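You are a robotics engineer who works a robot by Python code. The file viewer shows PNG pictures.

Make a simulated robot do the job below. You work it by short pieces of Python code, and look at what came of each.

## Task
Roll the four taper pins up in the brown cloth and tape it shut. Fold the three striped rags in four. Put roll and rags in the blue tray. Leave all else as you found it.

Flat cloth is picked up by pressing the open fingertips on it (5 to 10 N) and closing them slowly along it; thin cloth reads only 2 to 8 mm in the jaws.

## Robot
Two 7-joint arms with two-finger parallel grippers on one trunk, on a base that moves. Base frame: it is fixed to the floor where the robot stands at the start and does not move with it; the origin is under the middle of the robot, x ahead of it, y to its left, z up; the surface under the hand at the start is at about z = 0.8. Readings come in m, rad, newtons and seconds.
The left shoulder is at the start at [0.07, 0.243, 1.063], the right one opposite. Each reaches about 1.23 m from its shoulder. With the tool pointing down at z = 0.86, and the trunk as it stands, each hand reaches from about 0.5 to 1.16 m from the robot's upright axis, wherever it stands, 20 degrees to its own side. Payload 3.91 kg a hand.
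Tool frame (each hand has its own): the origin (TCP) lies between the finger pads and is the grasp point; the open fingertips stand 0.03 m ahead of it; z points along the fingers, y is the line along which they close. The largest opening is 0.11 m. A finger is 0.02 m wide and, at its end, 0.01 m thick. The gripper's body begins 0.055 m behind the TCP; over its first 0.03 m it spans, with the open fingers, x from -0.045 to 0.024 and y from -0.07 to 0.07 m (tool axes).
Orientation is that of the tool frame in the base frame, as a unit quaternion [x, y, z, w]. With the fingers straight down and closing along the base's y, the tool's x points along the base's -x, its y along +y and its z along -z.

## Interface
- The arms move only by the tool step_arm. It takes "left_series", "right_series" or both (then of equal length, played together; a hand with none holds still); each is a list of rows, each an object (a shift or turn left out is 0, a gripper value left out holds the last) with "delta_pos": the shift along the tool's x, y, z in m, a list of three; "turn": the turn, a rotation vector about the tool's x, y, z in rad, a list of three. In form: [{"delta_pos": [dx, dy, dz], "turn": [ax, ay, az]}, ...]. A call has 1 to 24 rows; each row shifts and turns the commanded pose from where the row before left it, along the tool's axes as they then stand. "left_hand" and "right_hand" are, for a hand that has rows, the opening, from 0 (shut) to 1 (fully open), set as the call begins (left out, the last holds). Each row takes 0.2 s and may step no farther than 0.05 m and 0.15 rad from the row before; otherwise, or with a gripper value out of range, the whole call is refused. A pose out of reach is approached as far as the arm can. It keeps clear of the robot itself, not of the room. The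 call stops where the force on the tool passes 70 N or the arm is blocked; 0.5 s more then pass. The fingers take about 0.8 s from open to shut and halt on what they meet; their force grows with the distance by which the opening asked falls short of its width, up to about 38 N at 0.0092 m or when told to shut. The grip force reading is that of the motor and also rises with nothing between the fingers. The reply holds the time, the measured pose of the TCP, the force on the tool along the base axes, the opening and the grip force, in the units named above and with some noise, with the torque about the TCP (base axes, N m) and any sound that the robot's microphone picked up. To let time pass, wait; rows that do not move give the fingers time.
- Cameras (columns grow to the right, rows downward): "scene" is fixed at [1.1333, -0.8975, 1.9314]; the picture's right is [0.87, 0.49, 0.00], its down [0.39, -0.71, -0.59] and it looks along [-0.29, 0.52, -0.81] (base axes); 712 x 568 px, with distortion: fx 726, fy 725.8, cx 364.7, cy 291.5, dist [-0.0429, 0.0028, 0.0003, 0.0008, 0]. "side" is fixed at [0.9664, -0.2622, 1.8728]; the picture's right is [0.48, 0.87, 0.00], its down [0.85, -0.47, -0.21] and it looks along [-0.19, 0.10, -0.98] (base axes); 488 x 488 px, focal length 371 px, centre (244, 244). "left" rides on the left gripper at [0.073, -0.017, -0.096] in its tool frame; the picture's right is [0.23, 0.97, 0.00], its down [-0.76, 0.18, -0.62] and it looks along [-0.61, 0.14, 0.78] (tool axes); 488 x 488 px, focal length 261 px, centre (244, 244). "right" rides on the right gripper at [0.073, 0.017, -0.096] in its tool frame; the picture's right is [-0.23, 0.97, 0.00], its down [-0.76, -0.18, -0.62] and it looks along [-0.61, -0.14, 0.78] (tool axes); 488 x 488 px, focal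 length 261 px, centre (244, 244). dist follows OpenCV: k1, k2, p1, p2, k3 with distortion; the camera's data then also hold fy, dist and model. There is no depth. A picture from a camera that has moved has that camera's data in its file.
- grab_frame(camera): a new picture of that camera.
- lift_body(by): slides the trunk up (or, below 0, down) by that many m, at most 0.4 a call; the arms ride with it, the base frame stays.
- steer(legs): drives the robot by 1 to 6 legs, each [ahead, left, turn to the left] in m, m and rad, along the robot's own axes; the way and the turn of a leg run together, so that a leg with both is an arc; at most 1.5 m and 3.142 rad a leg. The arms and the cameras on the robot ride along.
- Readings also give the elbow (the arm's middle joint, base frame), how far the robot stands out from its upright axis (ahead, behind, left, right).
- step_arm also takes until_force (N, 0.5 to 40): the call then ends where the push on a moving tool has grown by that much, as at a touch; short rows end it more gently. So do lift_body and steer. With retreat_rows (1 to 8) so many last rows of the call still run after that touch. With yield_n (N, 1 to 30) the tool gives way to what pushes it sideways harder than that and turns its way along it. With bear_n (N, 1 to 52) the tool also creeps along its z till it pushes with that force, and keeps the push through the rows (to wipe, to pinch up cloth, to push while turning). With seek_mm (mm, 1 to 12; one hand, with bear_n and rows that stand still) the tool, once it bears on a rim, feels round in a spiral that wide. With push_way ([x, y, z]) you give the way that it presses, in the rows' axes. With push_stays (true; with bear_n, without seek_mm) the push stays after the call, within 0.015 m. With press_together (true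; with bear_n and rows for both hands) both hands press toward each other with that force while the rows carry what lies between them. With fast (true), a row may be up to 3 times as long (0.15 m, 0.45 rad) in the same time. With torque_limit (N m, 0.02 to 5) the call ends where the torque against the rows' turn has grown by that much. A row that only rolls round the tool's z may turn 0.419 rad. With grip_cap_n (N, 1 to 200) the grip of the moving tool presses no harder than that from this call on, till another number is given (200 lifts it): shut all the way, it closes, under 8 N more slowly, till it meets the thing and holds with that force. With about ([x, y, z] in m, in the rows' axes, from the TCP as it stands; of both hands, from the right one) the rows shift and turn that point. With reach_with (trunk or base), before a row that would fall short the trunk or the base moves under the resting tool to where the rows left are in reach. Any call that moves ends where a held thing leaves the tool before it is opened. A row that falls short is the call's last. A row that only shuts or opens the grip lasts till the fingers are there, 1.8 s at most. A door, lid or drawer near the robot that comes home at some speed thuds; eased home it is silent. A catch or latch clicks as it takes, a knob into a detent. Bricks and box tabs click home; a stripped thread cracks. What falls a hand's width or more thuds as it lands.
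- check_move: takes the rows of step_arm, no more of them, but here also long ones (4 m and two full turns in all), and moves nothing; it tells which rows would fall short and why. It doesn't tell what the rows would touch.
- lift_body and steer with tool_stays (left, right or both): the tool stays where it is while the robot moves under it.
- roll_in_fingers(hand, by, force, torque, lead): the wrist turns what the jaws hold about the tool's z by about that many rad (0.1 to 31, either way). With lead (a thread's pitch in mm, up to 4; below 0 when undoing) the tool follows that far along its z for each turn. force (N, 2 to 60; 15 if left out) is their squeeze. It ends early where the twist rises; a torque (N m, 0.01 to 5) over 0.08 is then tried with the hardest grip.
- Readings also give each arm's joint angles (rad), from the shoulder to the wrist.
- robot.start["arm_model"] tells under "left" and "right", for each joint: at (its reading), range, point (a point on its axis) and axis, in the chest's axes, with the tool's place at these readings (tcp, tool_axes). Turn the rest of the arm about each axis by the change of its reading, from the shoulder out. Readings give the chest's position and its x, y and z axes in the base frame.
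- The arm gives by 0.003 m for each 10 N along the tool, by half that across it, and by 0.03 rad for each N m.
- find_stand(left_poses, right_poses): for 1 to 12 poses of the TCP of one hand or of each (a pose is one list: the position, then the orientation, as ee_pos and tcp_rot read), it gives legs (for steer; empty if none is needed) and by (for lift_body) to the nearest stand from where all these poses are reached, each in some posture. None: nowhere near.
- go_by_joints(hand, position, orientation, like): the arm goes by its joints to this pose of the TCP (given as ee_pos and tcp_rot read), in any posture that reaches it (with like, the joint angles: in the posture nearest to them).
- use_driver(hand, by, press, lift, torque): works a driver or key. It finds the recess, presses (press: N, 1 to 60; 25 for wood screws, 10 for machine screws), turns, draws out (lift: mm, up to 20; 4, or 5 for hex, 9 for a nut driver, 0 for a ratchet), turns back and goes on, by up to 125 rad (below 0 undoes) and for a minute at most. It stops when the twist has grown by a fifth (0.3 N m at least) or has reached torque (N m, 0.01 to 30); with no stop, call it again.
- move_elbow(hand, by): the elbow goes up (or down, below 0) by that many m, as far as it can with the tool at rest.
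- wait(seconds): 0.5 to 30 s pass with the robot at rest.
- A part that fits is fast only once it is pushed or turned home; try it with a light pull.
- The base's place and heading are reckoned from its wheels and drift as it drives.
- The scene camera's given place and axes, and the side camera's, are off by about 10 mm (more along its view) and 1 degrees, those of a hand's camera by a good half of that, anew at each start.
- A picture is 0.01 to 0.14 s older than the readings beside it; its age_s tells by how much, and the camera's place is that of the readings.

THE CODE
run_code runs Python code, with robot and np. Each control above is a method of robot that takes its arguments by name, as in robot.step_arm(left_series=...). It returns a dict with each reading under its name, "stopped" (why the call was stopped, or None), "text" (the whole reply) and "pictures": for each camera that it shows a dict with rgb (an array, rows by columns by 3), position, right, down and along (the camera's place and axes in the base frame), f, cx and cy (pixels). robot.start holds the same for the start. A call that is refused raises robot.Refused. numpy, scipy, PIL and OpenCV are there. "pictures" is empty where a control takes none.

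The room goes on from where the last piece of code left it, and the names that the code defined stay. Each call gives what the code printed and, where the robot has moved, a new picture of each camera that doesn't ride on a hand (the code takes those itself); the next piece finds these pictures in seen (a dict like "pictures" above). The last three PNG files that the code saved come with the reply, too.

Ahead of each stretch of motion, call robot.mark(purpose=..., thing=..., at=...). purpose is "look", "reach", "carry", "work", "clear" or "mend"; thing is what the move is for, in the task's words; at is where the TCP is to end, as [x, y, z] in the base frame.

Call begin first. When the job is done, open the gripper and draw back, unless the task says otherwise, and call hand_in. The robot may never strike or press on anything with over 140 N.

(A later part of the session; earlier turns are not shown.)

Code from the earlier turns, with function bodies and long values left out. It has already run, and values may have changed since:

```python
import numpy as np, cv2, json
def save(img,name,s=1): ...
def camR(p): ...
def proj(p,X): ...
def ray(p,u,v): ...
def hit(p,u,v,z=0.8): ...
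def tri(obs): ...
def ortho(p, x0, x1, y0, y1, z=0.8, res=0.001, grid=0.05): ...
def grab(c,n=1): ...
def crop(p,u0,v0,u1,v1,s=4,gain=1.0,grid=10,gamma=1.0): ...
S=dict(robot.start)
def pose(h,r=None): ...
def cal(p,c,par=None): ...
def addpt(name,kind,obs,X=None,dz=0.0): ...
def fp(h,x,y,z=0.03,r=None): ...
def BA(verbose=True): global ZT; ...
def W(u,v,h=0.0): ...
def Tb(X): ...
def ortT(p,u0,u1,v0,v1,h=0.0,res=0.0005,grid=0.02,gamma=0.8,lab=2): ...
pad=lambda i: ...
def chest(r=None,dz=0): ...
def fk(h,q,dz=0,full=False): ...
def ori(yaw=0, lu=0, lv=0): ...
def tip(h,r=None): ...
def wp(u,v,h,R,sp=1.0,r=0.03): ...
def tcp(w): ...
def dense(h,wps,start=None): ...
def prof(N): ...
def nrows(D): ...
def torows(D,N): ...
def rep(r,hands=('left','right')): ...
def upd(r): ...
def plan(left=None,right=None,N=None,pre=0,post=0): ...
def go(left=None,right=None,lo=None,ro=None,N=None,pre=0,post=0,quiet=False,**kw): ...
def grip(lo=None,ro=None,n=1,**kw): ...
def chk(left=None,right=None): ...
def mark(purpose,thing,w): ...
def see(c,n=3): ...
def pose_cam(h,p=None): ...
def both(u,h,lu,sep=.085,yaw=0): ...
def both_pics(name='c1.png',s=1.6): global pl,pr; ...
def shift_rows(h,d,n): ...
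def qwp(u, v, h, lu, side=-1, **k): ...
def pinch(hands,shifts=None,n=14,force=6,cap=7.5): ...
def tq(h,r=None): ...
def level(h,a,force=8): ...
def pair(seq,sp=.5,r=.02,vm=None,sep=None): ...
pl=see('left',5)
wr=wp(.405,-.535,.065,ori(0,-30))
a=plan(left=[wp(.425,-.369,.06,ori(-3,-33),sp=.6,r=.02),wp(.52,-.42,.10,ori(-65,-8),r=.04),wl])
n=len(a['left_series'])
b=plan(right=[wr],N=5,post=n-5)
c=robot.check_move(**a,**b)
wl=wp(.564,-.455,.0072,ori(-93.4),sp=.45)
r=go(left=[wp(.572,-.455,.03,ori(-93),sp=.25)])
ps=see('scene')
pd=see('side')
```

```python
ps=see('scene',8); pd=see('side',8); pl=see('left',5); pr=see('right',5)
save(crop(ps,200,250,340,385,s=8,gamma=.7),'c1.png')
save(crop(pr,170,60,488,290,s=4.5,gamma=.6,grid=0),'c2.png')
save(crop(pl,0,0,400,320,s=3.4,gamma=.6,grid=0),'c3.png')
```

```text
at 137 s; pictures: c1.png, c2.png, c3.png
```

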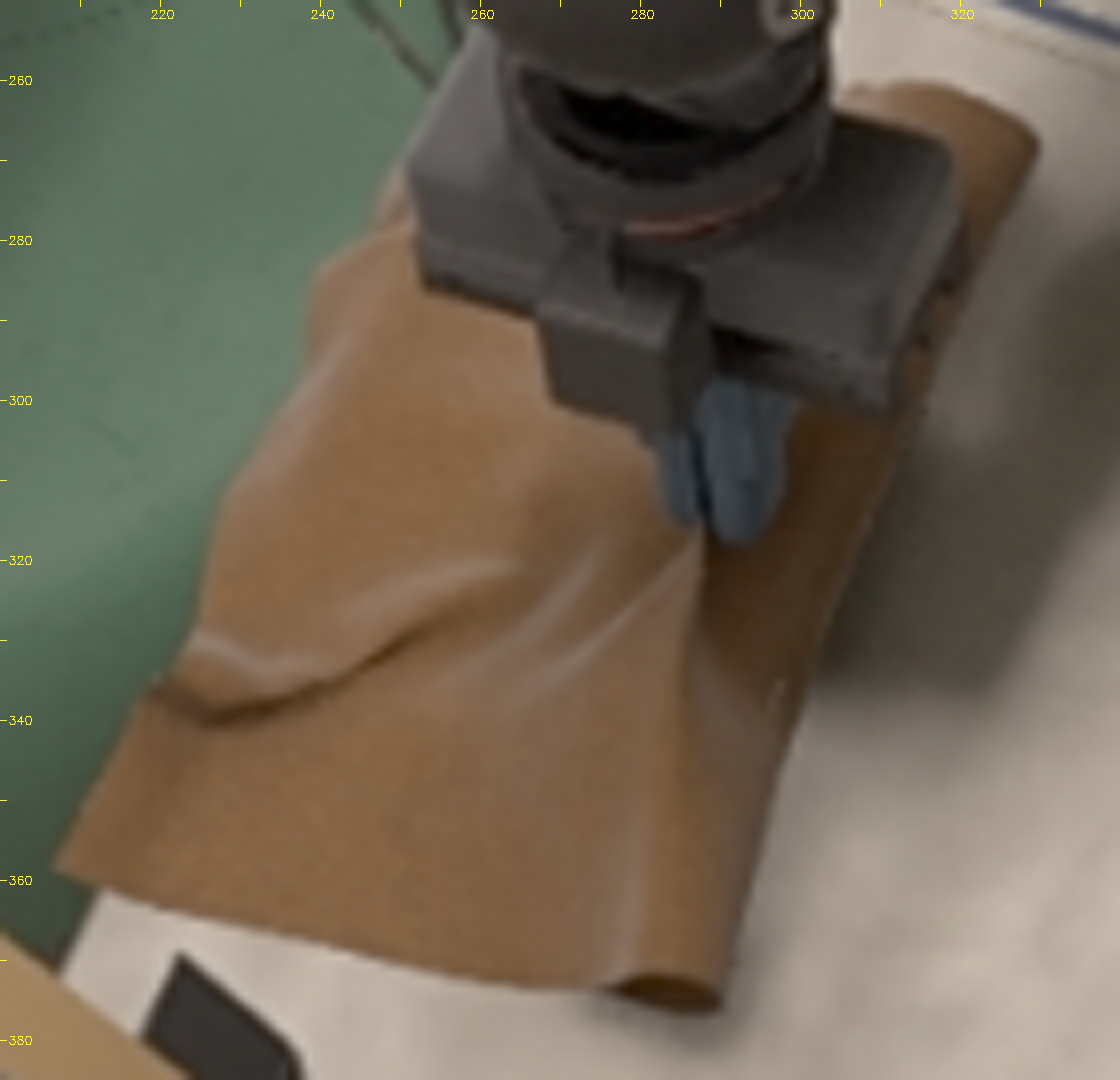

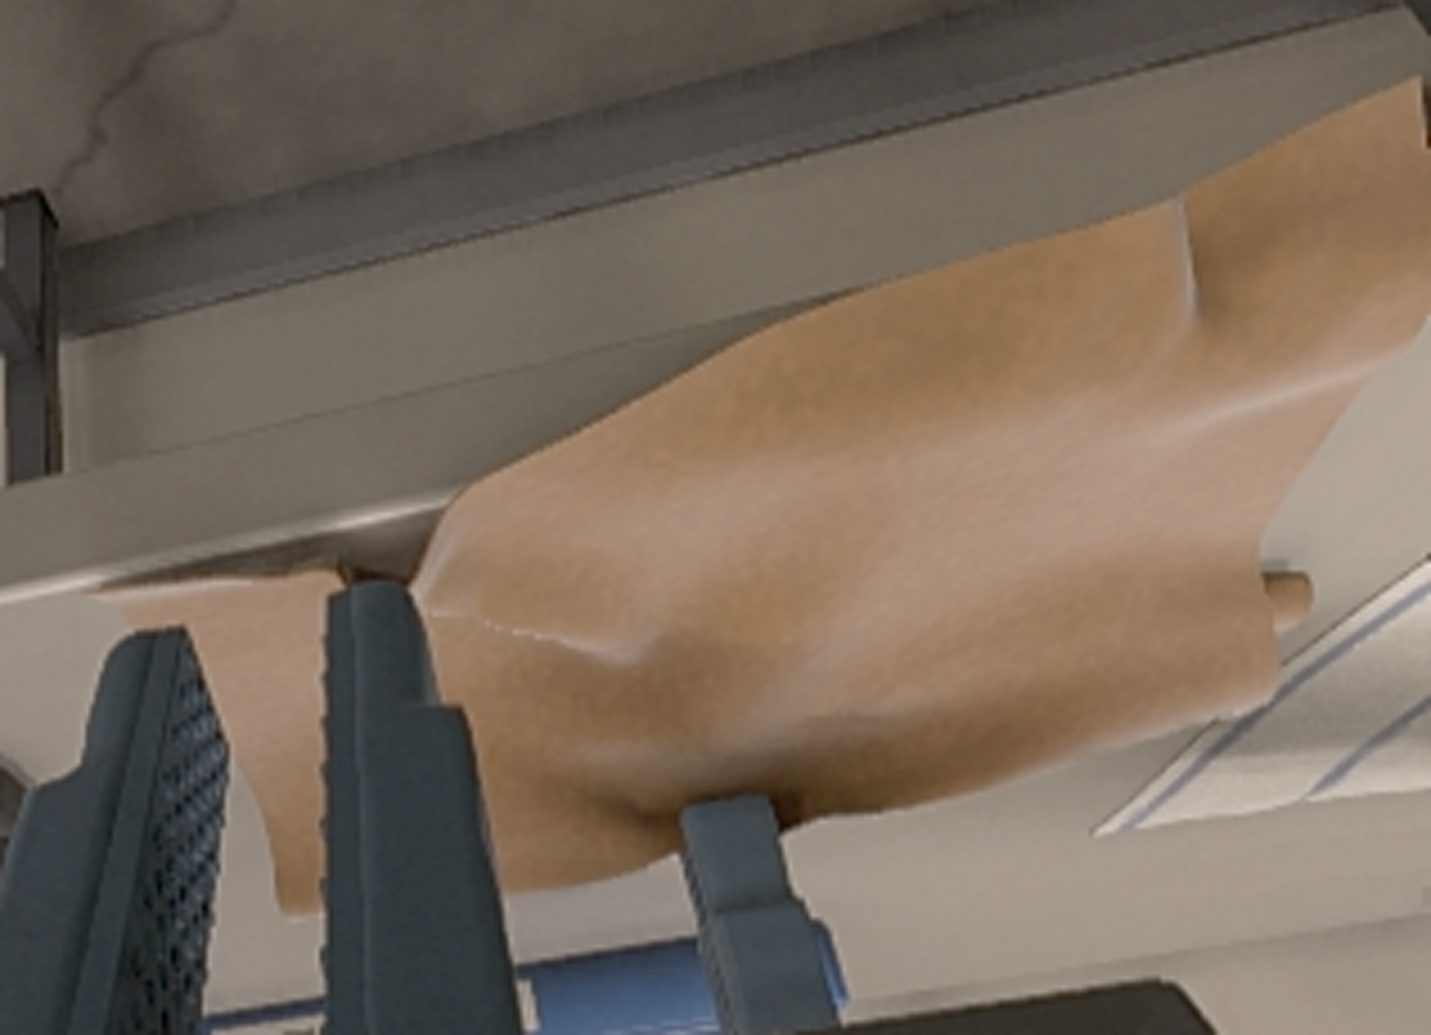

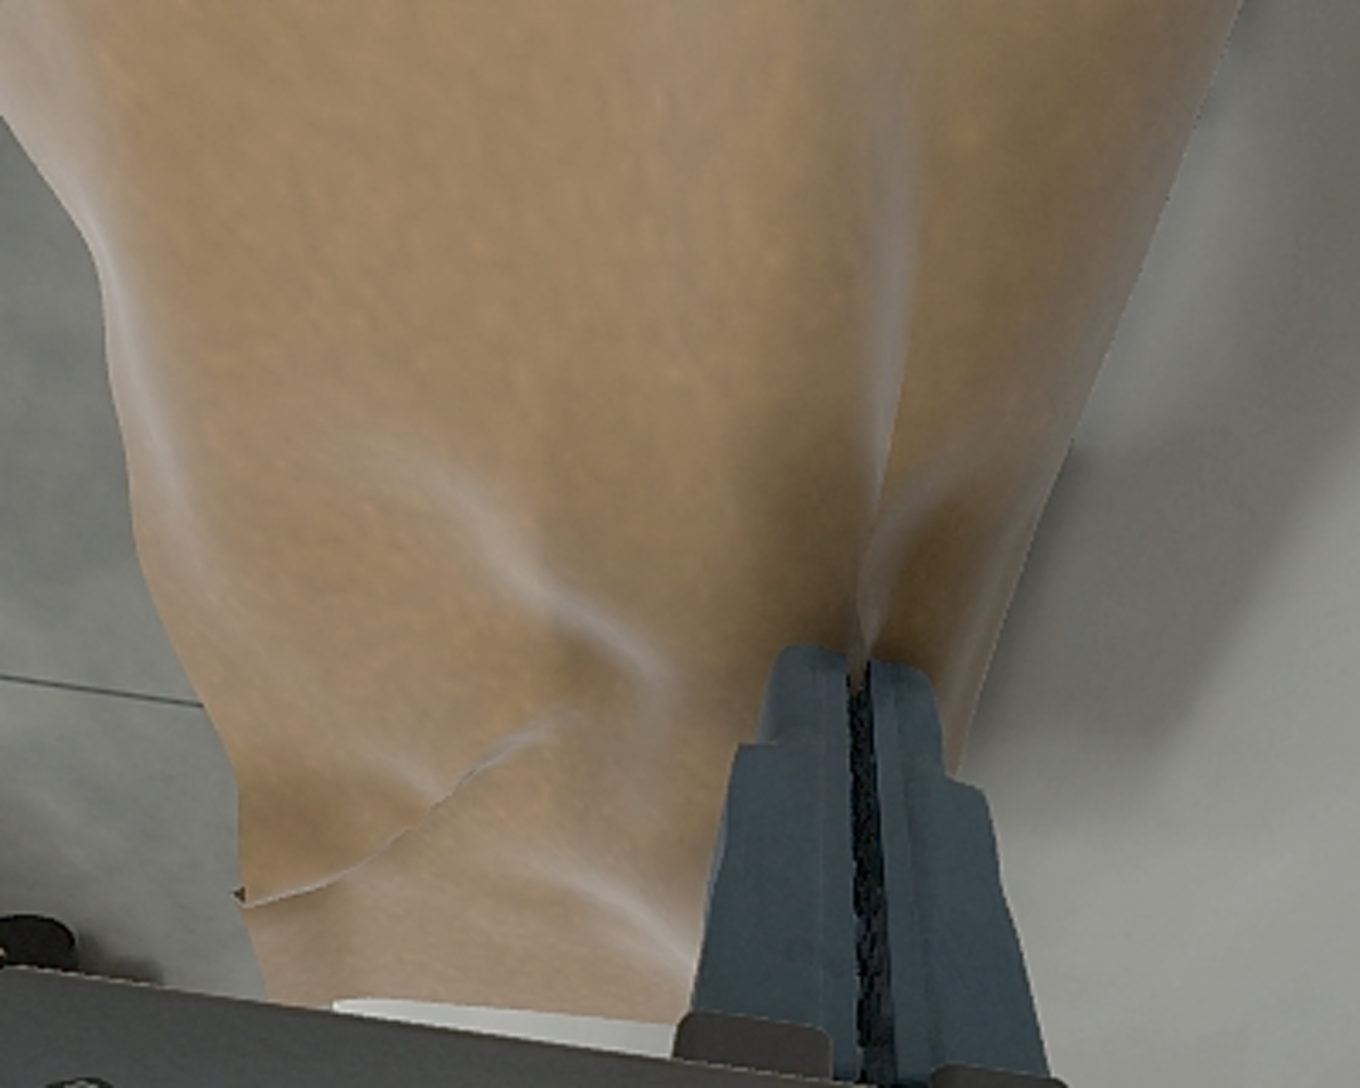

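```python
VP=-.444; HS=.054
def ends(u,h,lu=0,yaw=-92,sp=1.,r=.02,vp=None,du=0.0):
    vp=VP if vp is None else vp
    return wp(u+du,vp+HS,h,ori(yaw,lu,10),sp=sp,r=r),wp(u-du,vp-HS,h,ori(yaw,lu,-10),sp=sp,r=r)
wl,wr=ends(.568,.065)
mark('mend','brown cloth',wl)
grip(lo=.014,grip_cap_n=200)
b=plan(right=[wp(.45,-.53,.10,ori(-35,-18,-4),r=.04),wr]); n=len(b['right_series'])
a=plan(left=[wp(.572,-.455,.06,ori(-93),sp=.5,r=.015),wl],N=7,post=n-7)
c=robot.check_move(**a,**b); print(n,c['text'])
if 'every row' in c['text']:
    r=upd(robot.step_arm(**a,**b,right_hand=.095/.11)); rep(r)
both_pics()
ps=see('scene'); pd=see('side')
save(np.vstack([ortT(p,.47,.63,-.60,-.29,h=.016,res=.00025,grid=.01,gamma=.6) for p in (pl,pr)]),'c2.png')
```

```text
t=137.6 stop=None
  left tip=[ 0.5724 -0.4552  0.0333] open=0.0138 grip=0.0 F=[0.2 0.9 0.6]
  left joints allow a turn about the tool's z of: [3.142, -2.793]
14 every row is in reach
t=141.2 stop=None
  left tip=[ 0.5681 -0.3898  0.0653] open=0.0138 grip=0.0 F=[-0.   0.7 -0.2]
  right tip=[ 0.5678 -0.4984  0.0648] open=0.0948 grip=0.1 F=[-0.5  0.3  0.1]
  left joints allow a turn about the tool's z of: [3.142, -2.793] | right joints allow a turn about the tool's z of: [4.014, -1.92]
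at 141 s; pictures: scene, side, c1.png, c2.png
```

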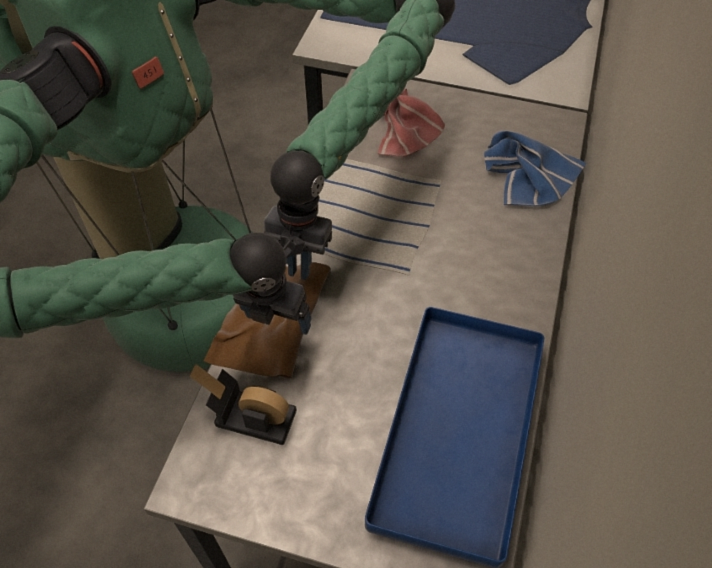

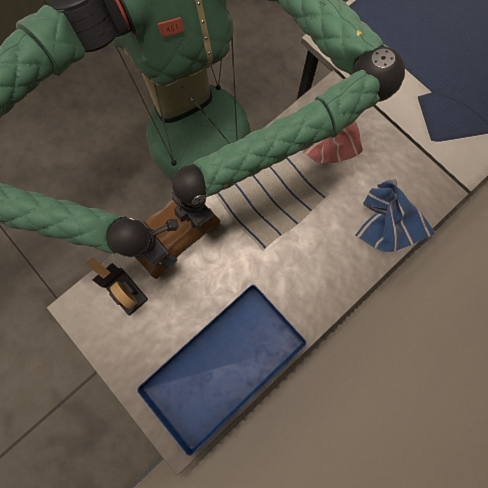

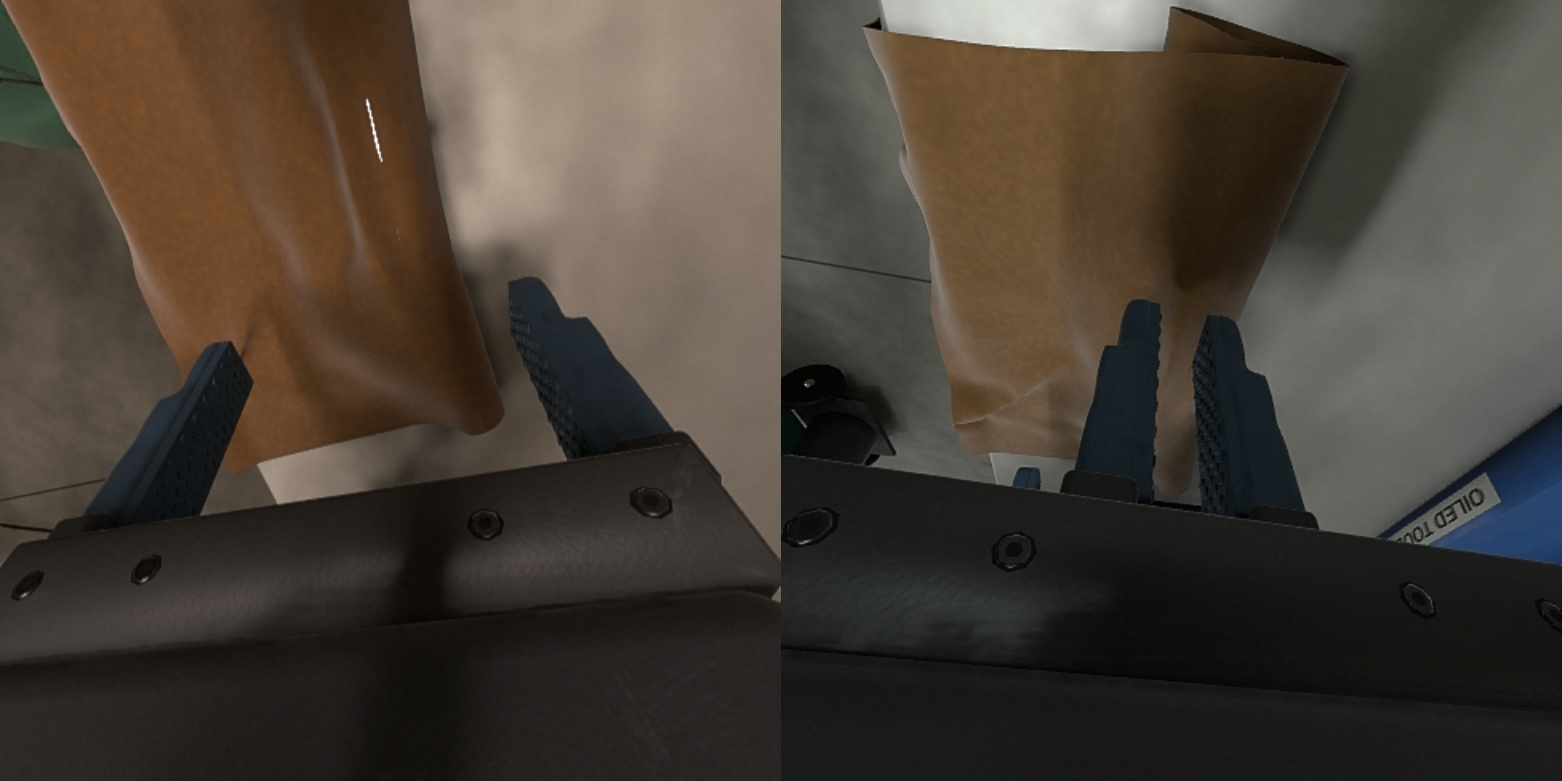

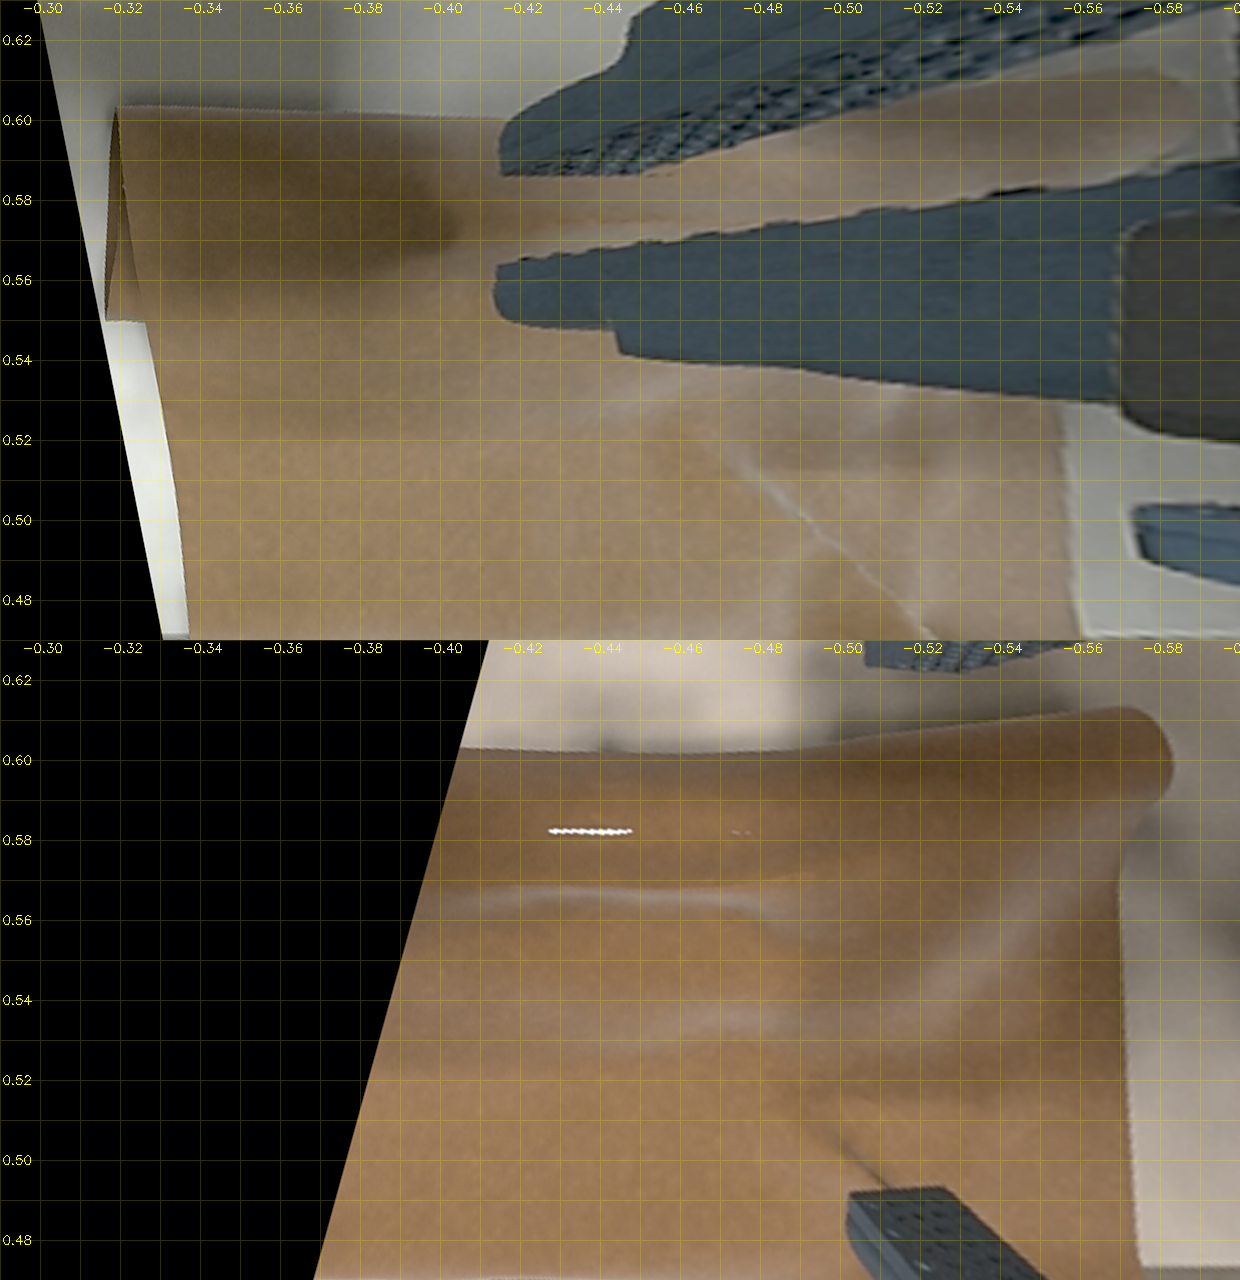

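```python
HS=.058
def ends(u,h,lu=0,yaw=-90,sp=1.,r=.02,vp=None,lean=8):
    vp=VP if vp is None else vp
    return wp(u,vp+HS,h,ori(yaw,lu,lean),sp=sp,r=r),wp(u,vp-HS,h,ori(yaw,lu,-lean),sp=sp,r=r)
e1=ends(.571,.05,sp=.4,r=.005); e2=ends(.571,.0058,sp=.35)
c=chk(left=[e1[0],e2[0]],right=[e1[1],e2[1]])
if 'every row' in c['text']:
    mark('mend','brown cloth',e2[0])
    r=go(left=[e1[0],e2[0]],right=[e1[1],e2[1]],lo=.084,ro=.084,pre=2,until_force=6)
    if not r['stopped']:
        grip(lo=0,ro=0,grip_cap_n=14)
        grip(lo=0,ro=0,grip_cap_n=200,n=2)
both_pics()
ps=see('scene'); pd=see('side')
save(np.hstack([crop(ps,180,220,420,410,s=4,gamma=.6),crop(pd,80,130,270,320,s=4,gamma=.6)]),'c3.png')
```

```text
every row is in reach
t=145.1 stop=None
  left tip=[ 0.5713 -0.386   0.0055] open=0.0837 grip=0.1 F=[ 0.2  0.4 -0.1]
  right tip=[ 0.571  -0.5014  0.0063] open=0.0837 grip=0.1 F=[-0.8  0.3  0.2]
  left joints allow a turn about the tool's z of: [3.142, -2.618] | right joints allow a turn about the tool's z of: [4.014, -1.92]
t=149.1 stop=None
  left tip=[ 0.5709 -0.3859  0.0052] open=0.0448 grip=11.1 F=[0.2 1.4 1.5]
  right tip=[ 0.5712 -0.502   0.0057] open=0.0483 grip=11.3 F=[ 0.7 -0.3  0.2]
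  left joints allow a turn about the tool's z of: [3.142, -2.618] | right joints allow a turn about the tool's z of: [4.014, -1.92]
t=149.9 stop=None
  left tip=[ 0.5708 -0.3858  0.0053] open=0.0421 grip=37.8 F=[-0.6  2.7  1.4]
  right tip=[ 0.5711 -0.5021  0.0061] open=0.0467 grip=35.7 F=[ 0.1 -2.7  0.1]
  left joints allow a turn about the tool's z of: [3.142, -2.618] | right joints allow a turn about the tool's z of: [4.014, -1.92]
at 150 s; pictures: scene, side, c1.png, c3.png
```

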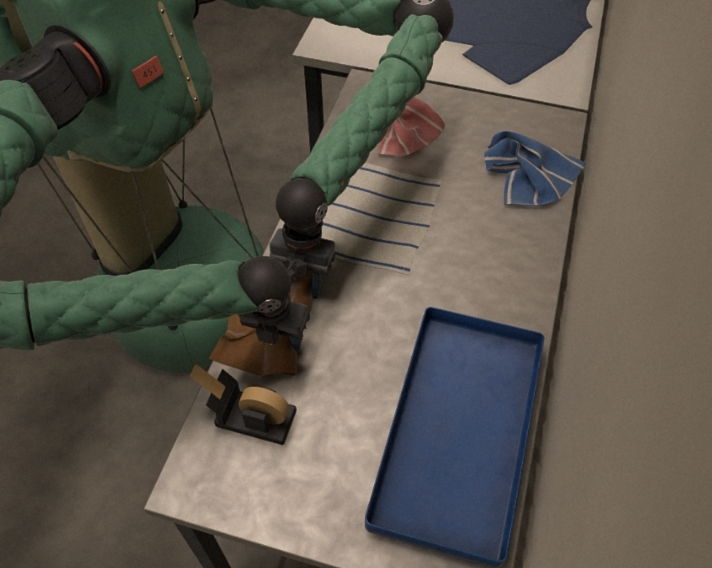

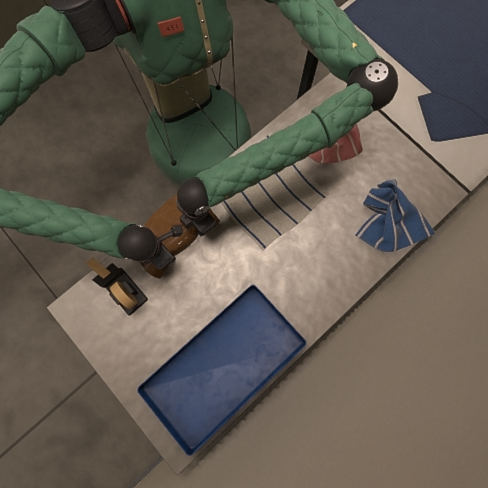

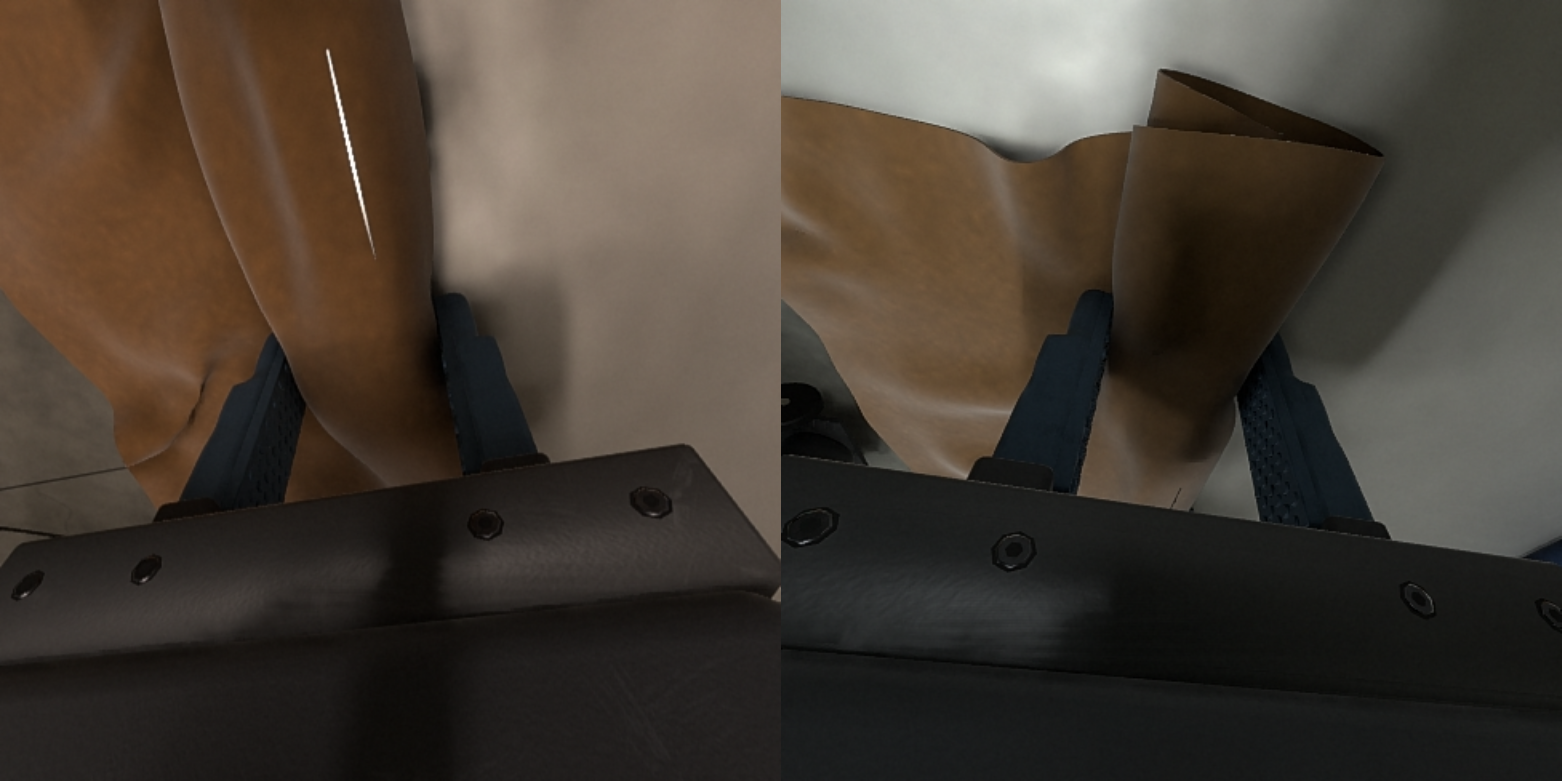

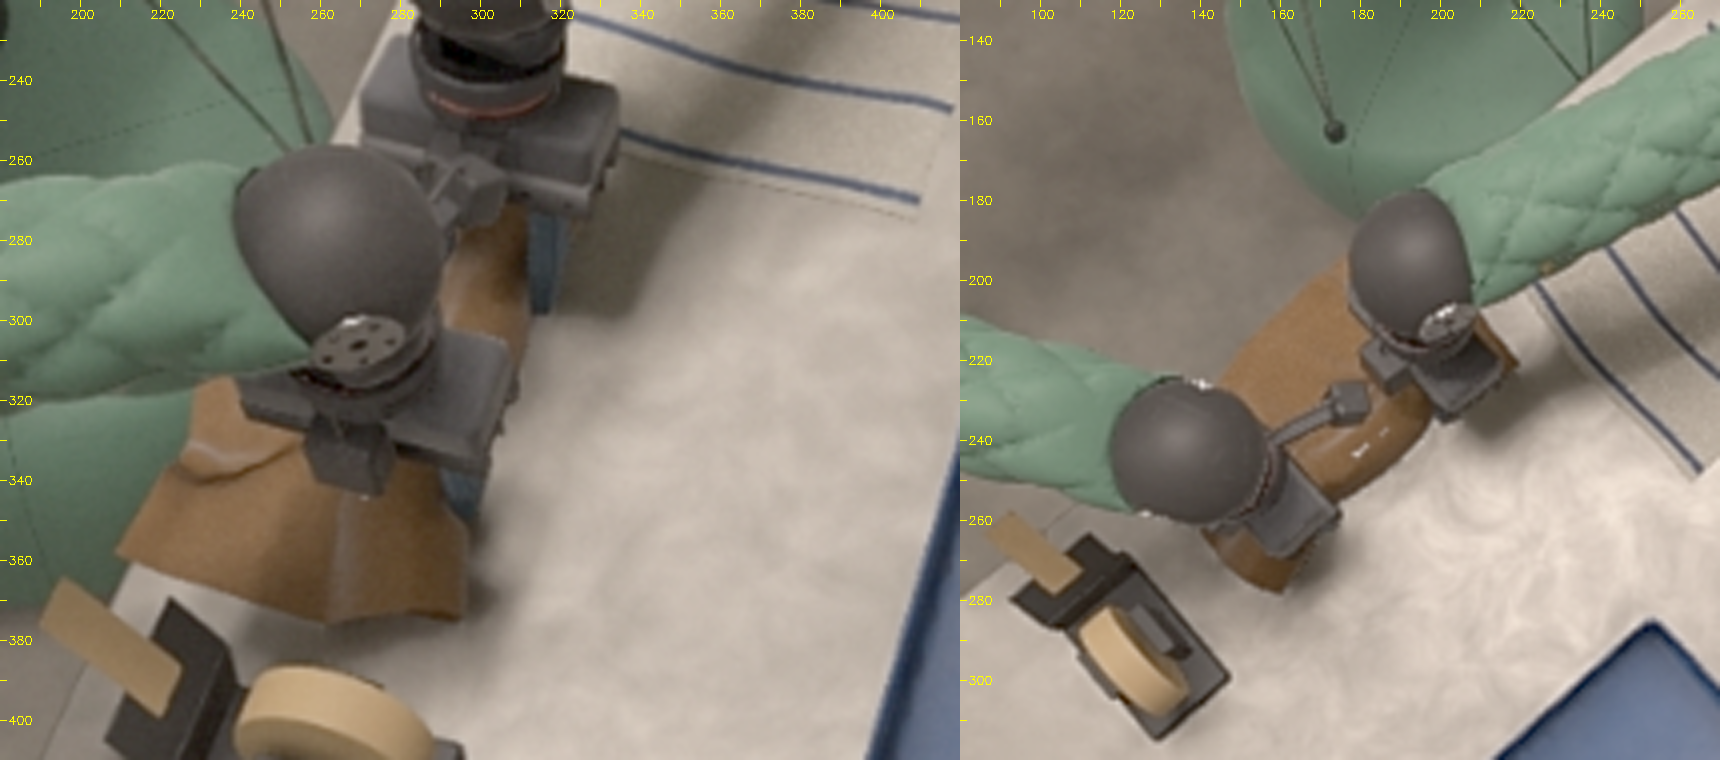

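```python
e=ends(.574,.022,sp=.06)
mark('work','brown cloth',ends(.69,.115)[0])
r=go(left=[e[0]],right=[e[1]],post=2)
print(r['text'])
both_pics()
ps=see('scene'); pd=see('side')
save(np.hstack([crop(ps,180,220,420,410,s=4,gamma=.6),crop(pd,80,130,270,320,s=4,gamma=.6)]),'c3.png')
```

```text
t=152.2 stop=None
  left tip=[ 0.5737 -0.3853  0.0204] open=0.0421 grip=37.9 F=[-1.5  1.7 -4.9]
  right tip=[ 0.5739 -0.5017  0.0205] open=0.0467 grip=35.5 F=[ 0.2 -1.6 -2.6]
  left joints allow a turn about the tool's z of: [3.142, -2.793] | right joints allow a turn about the tool's z of: [4.014, -1.92]
time: 152.2
left_ee_pos: [0.6442, -0.2435, 0.847]
left_tcp_rot: [0.624, 0.778, -0.042, 0.055]
left_ft_force: [-1.8, 1.3, -4.9]
left_mean force: [-1.22, 1.36, -4.62]
left_ft_torque: [0.08, 0.03, -0.19]
left_opening: 0.0421
left_finger_force: 37.9
left_joint angles: [1.642, 0.145, -1.686, 1.759, 1.571, -1.318, 0.265]
left_elbow: [0.609, 0.284, 1.099]
right_ee_pos: [0.6723, -0.365, 0.8471]
right_tcp_rot: [0.622, 0.78, 0.044, -0.055]
right_ft_force: [0.6, -1.5, -2.6]
right_mean force: [0.12, -1.34, -2.83]
right_ft_torque: [0.06, -0.16, -0.02]
right_opening: 0.0467
right_finger_force: 35.5
right_joint angles: [1.908, 1.159, -2.016, 2.025, -1.401, 1.309, -0.988]
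right_elbow: [0.309, -0.724, 1.131]
left joints allow a turn about the tool's z of: [3.142, -2.793]
right joints allow a turn about the tool's z of: [4.014, -1.92]
trunk travel left (down, up): [-0.508, 0.432]
robot x, y, heading: [-0.0007, 0.0014, -0.003]
stands out: [0.74, 0.27, 0.35, 0.82]
chest position: [0.0106, -0.0048, 1.0639]
chest axes: [[1.0, 0.0002, -0.0099], [-0.0001, 1.0, 0.0046], [0.0099, -0.0046, 0.9999]]
at 152 s; pictures: scene, side, c1.png, c3.png
```

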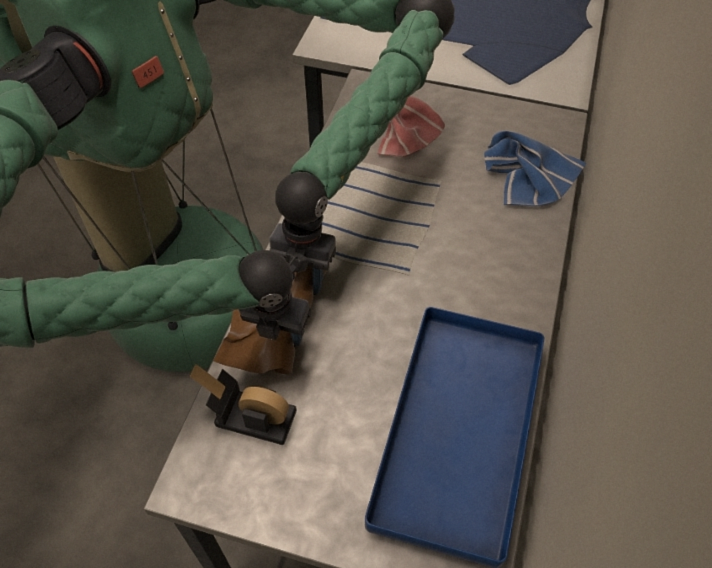

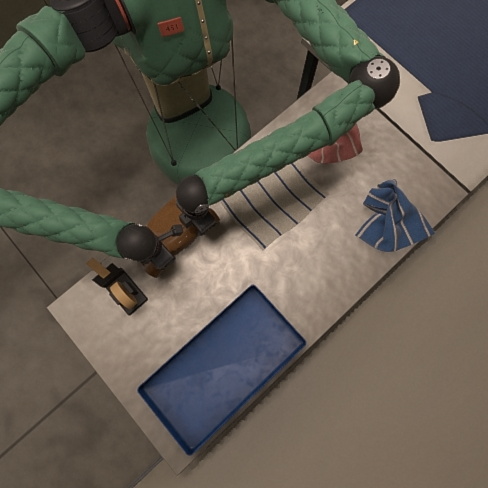

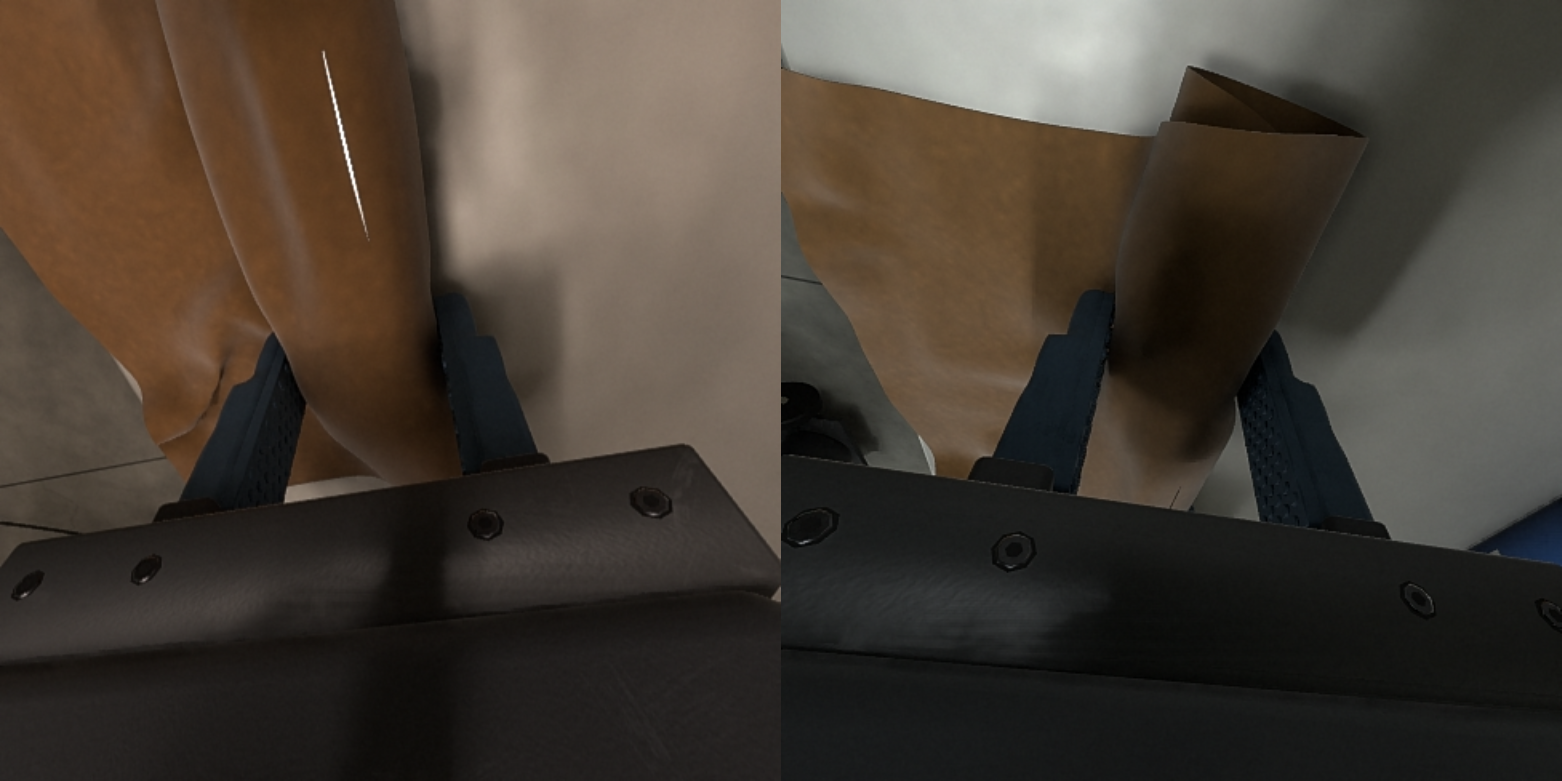

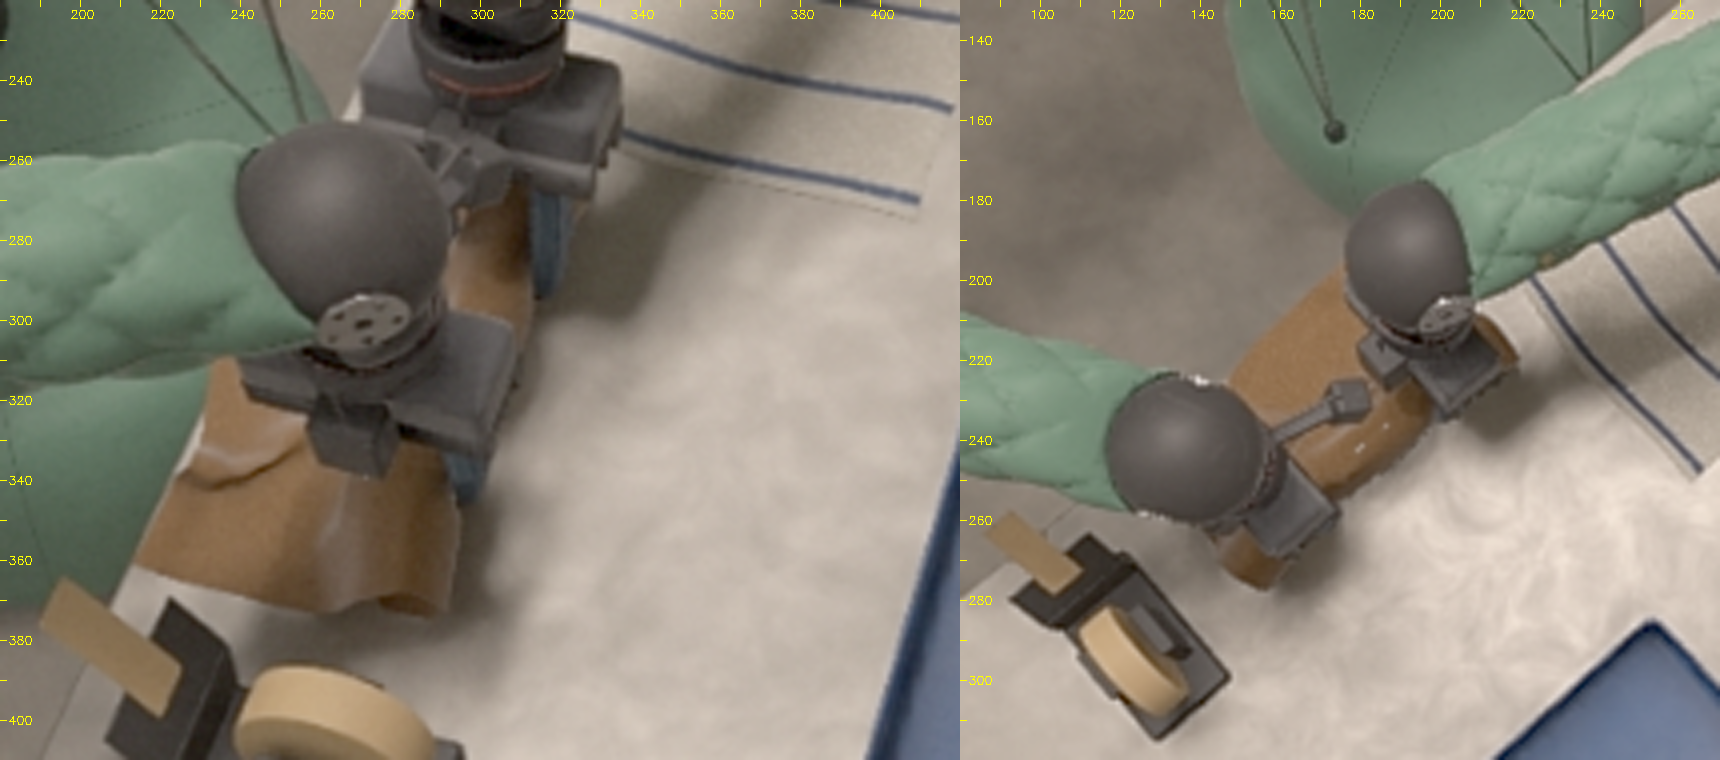

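```python
e1=ends(.62,.075,sp=.35); e2=ends(.69,.118,sp=.35)
mark('work','brown cloth',e2[0])
r=go(left=[e1[0],e2[0]],right=[e1[1],e2[1]])
both_pics()
ps=see('scene'); pd=see('side')
save(np.hstack([crop(ps,220,200,460,410,s=4,gamma=.6),crop(pd,100,150,290,360,s=4,gamma=.6)]),'c3.png')
```

```text
t=154.9 stop=None
  left tip=[ 0.6901 -0.3857  0.1201] open=0.0421 grip=37.5 F=[-2.2 -0.4 -4.6]
  right tip=[ 0.6902 -0.5022  0.1191] open=0.0464 grip=35.4 F=[ 1.   1.3 -2.9]
  left joints allow a turn about the tool's z of: [2.967, -2.967] | right joints allow a turn about the tool's z of: [4.189, -1.92]
at 155 s; pictures: scene, side, c1.png, c3.png
```

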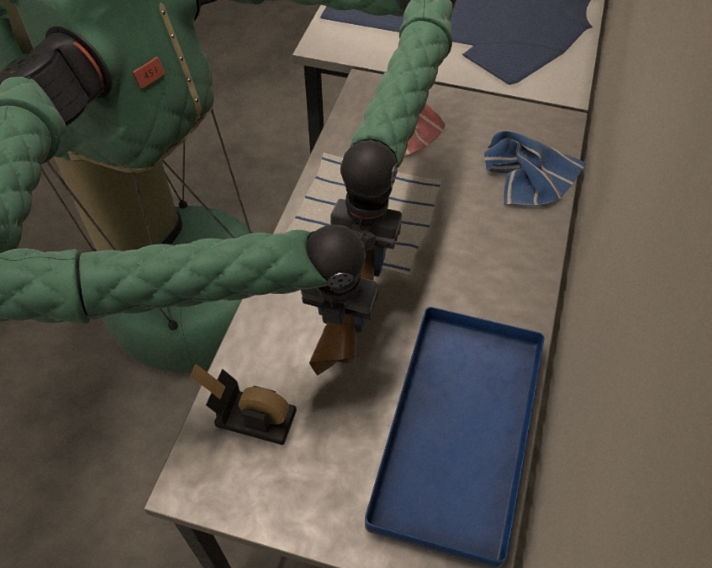

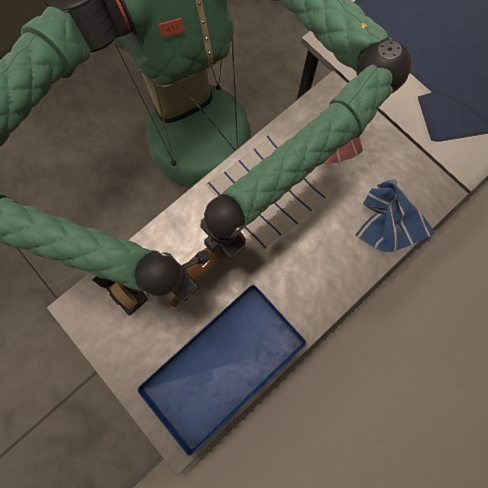

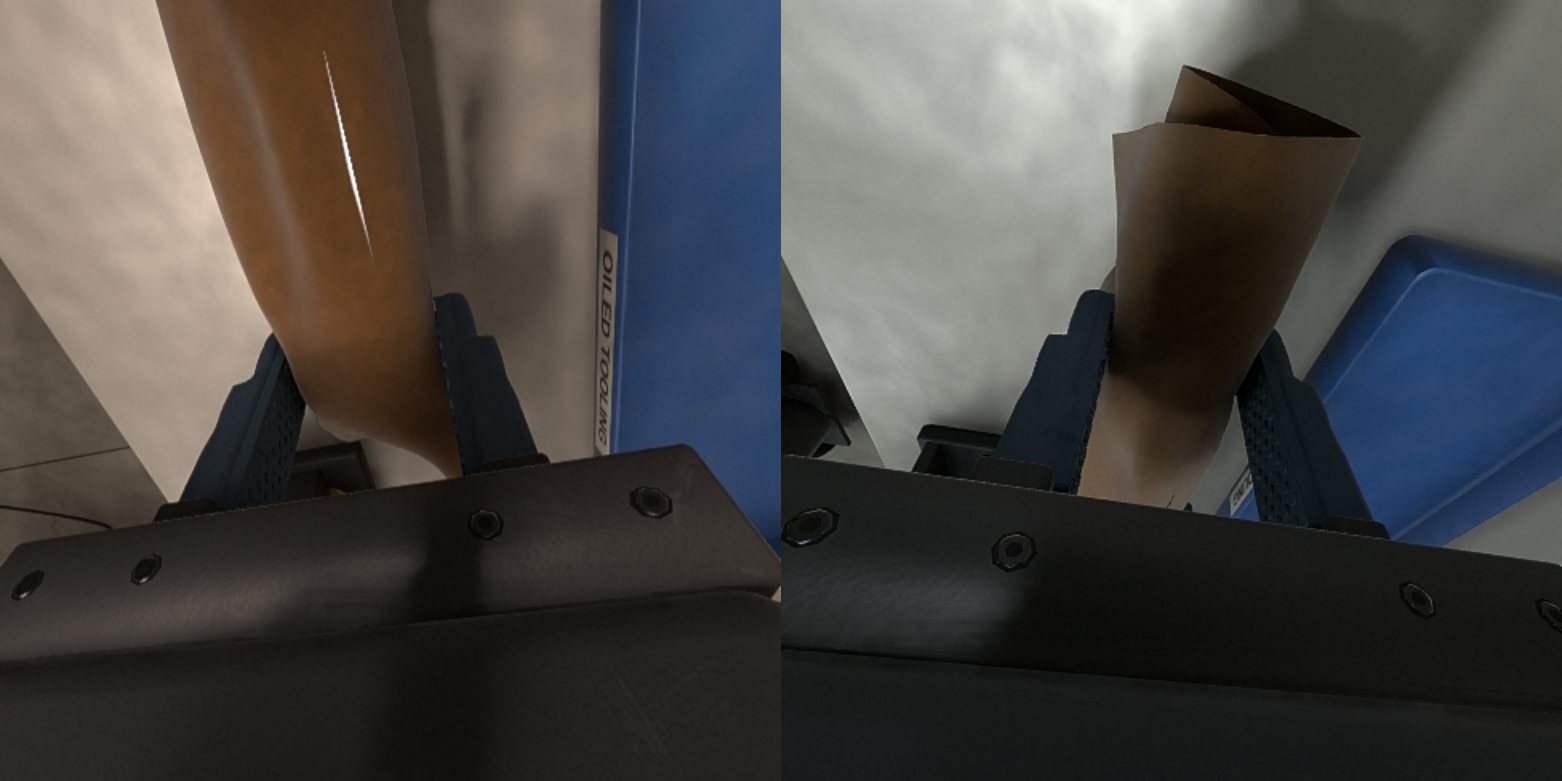

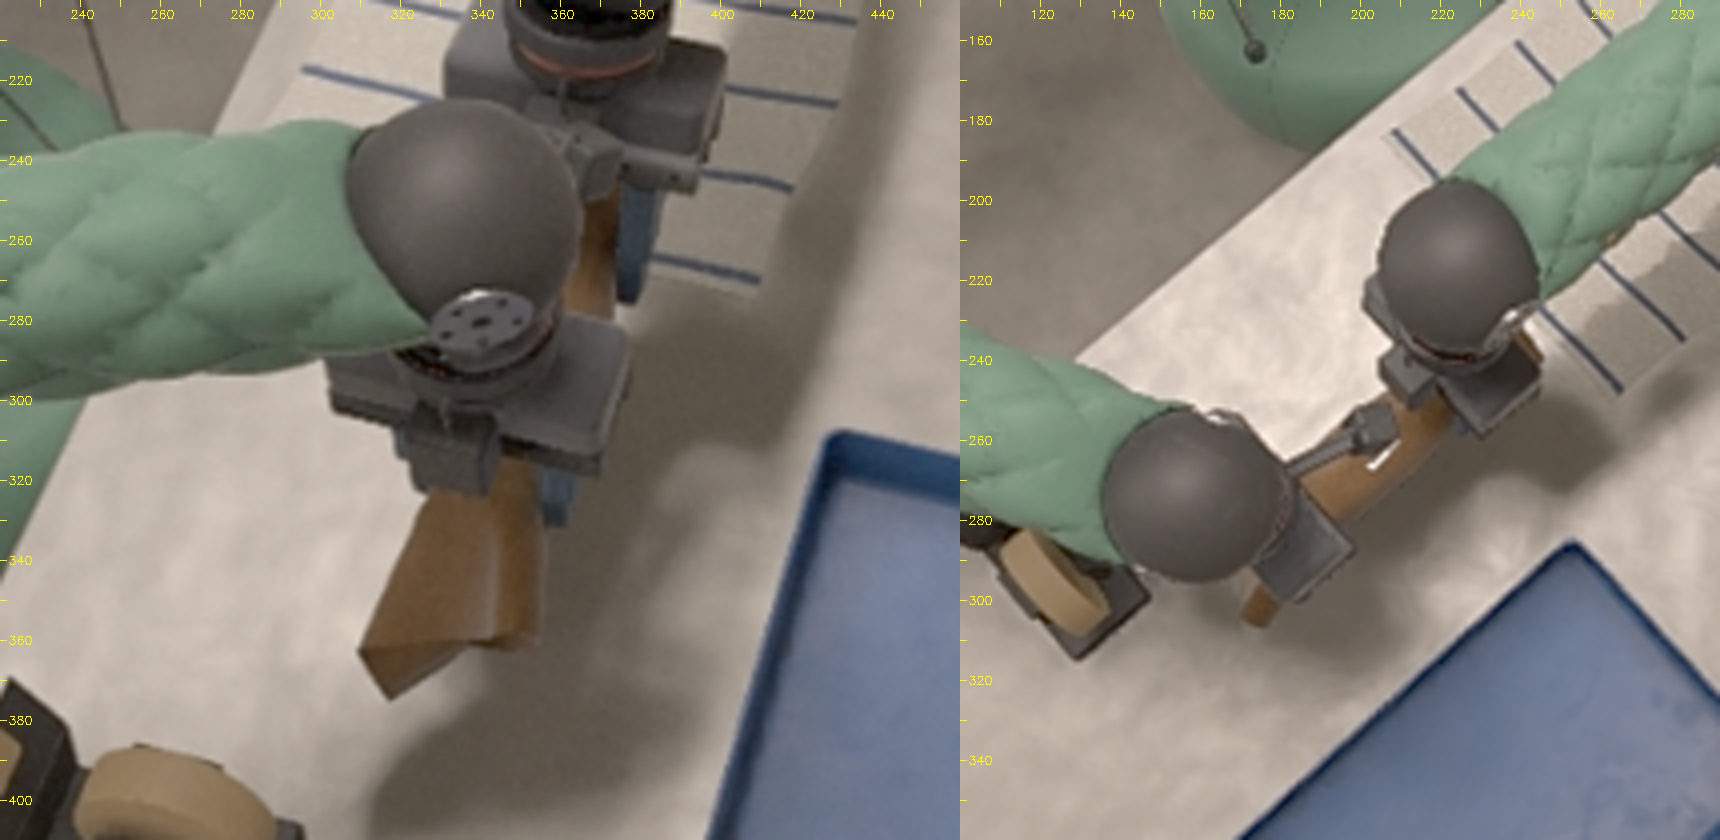

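```python
ps=see('scene'); pd=see('side')
save(ps['rgb'],'a_scene.png',1.5)
save(pd['rgb'],'a_side.png',2)
both_pics('a_hands.png')
print(tip('left'),tip('right'))
```

```text
[ 0.69014352 -0.38569138  0.12012679] [ 0.6901707  -0.50216057  0.11912545]
at 155 s; pictures: a_scene.png, a_side.png, a_hands.png
```

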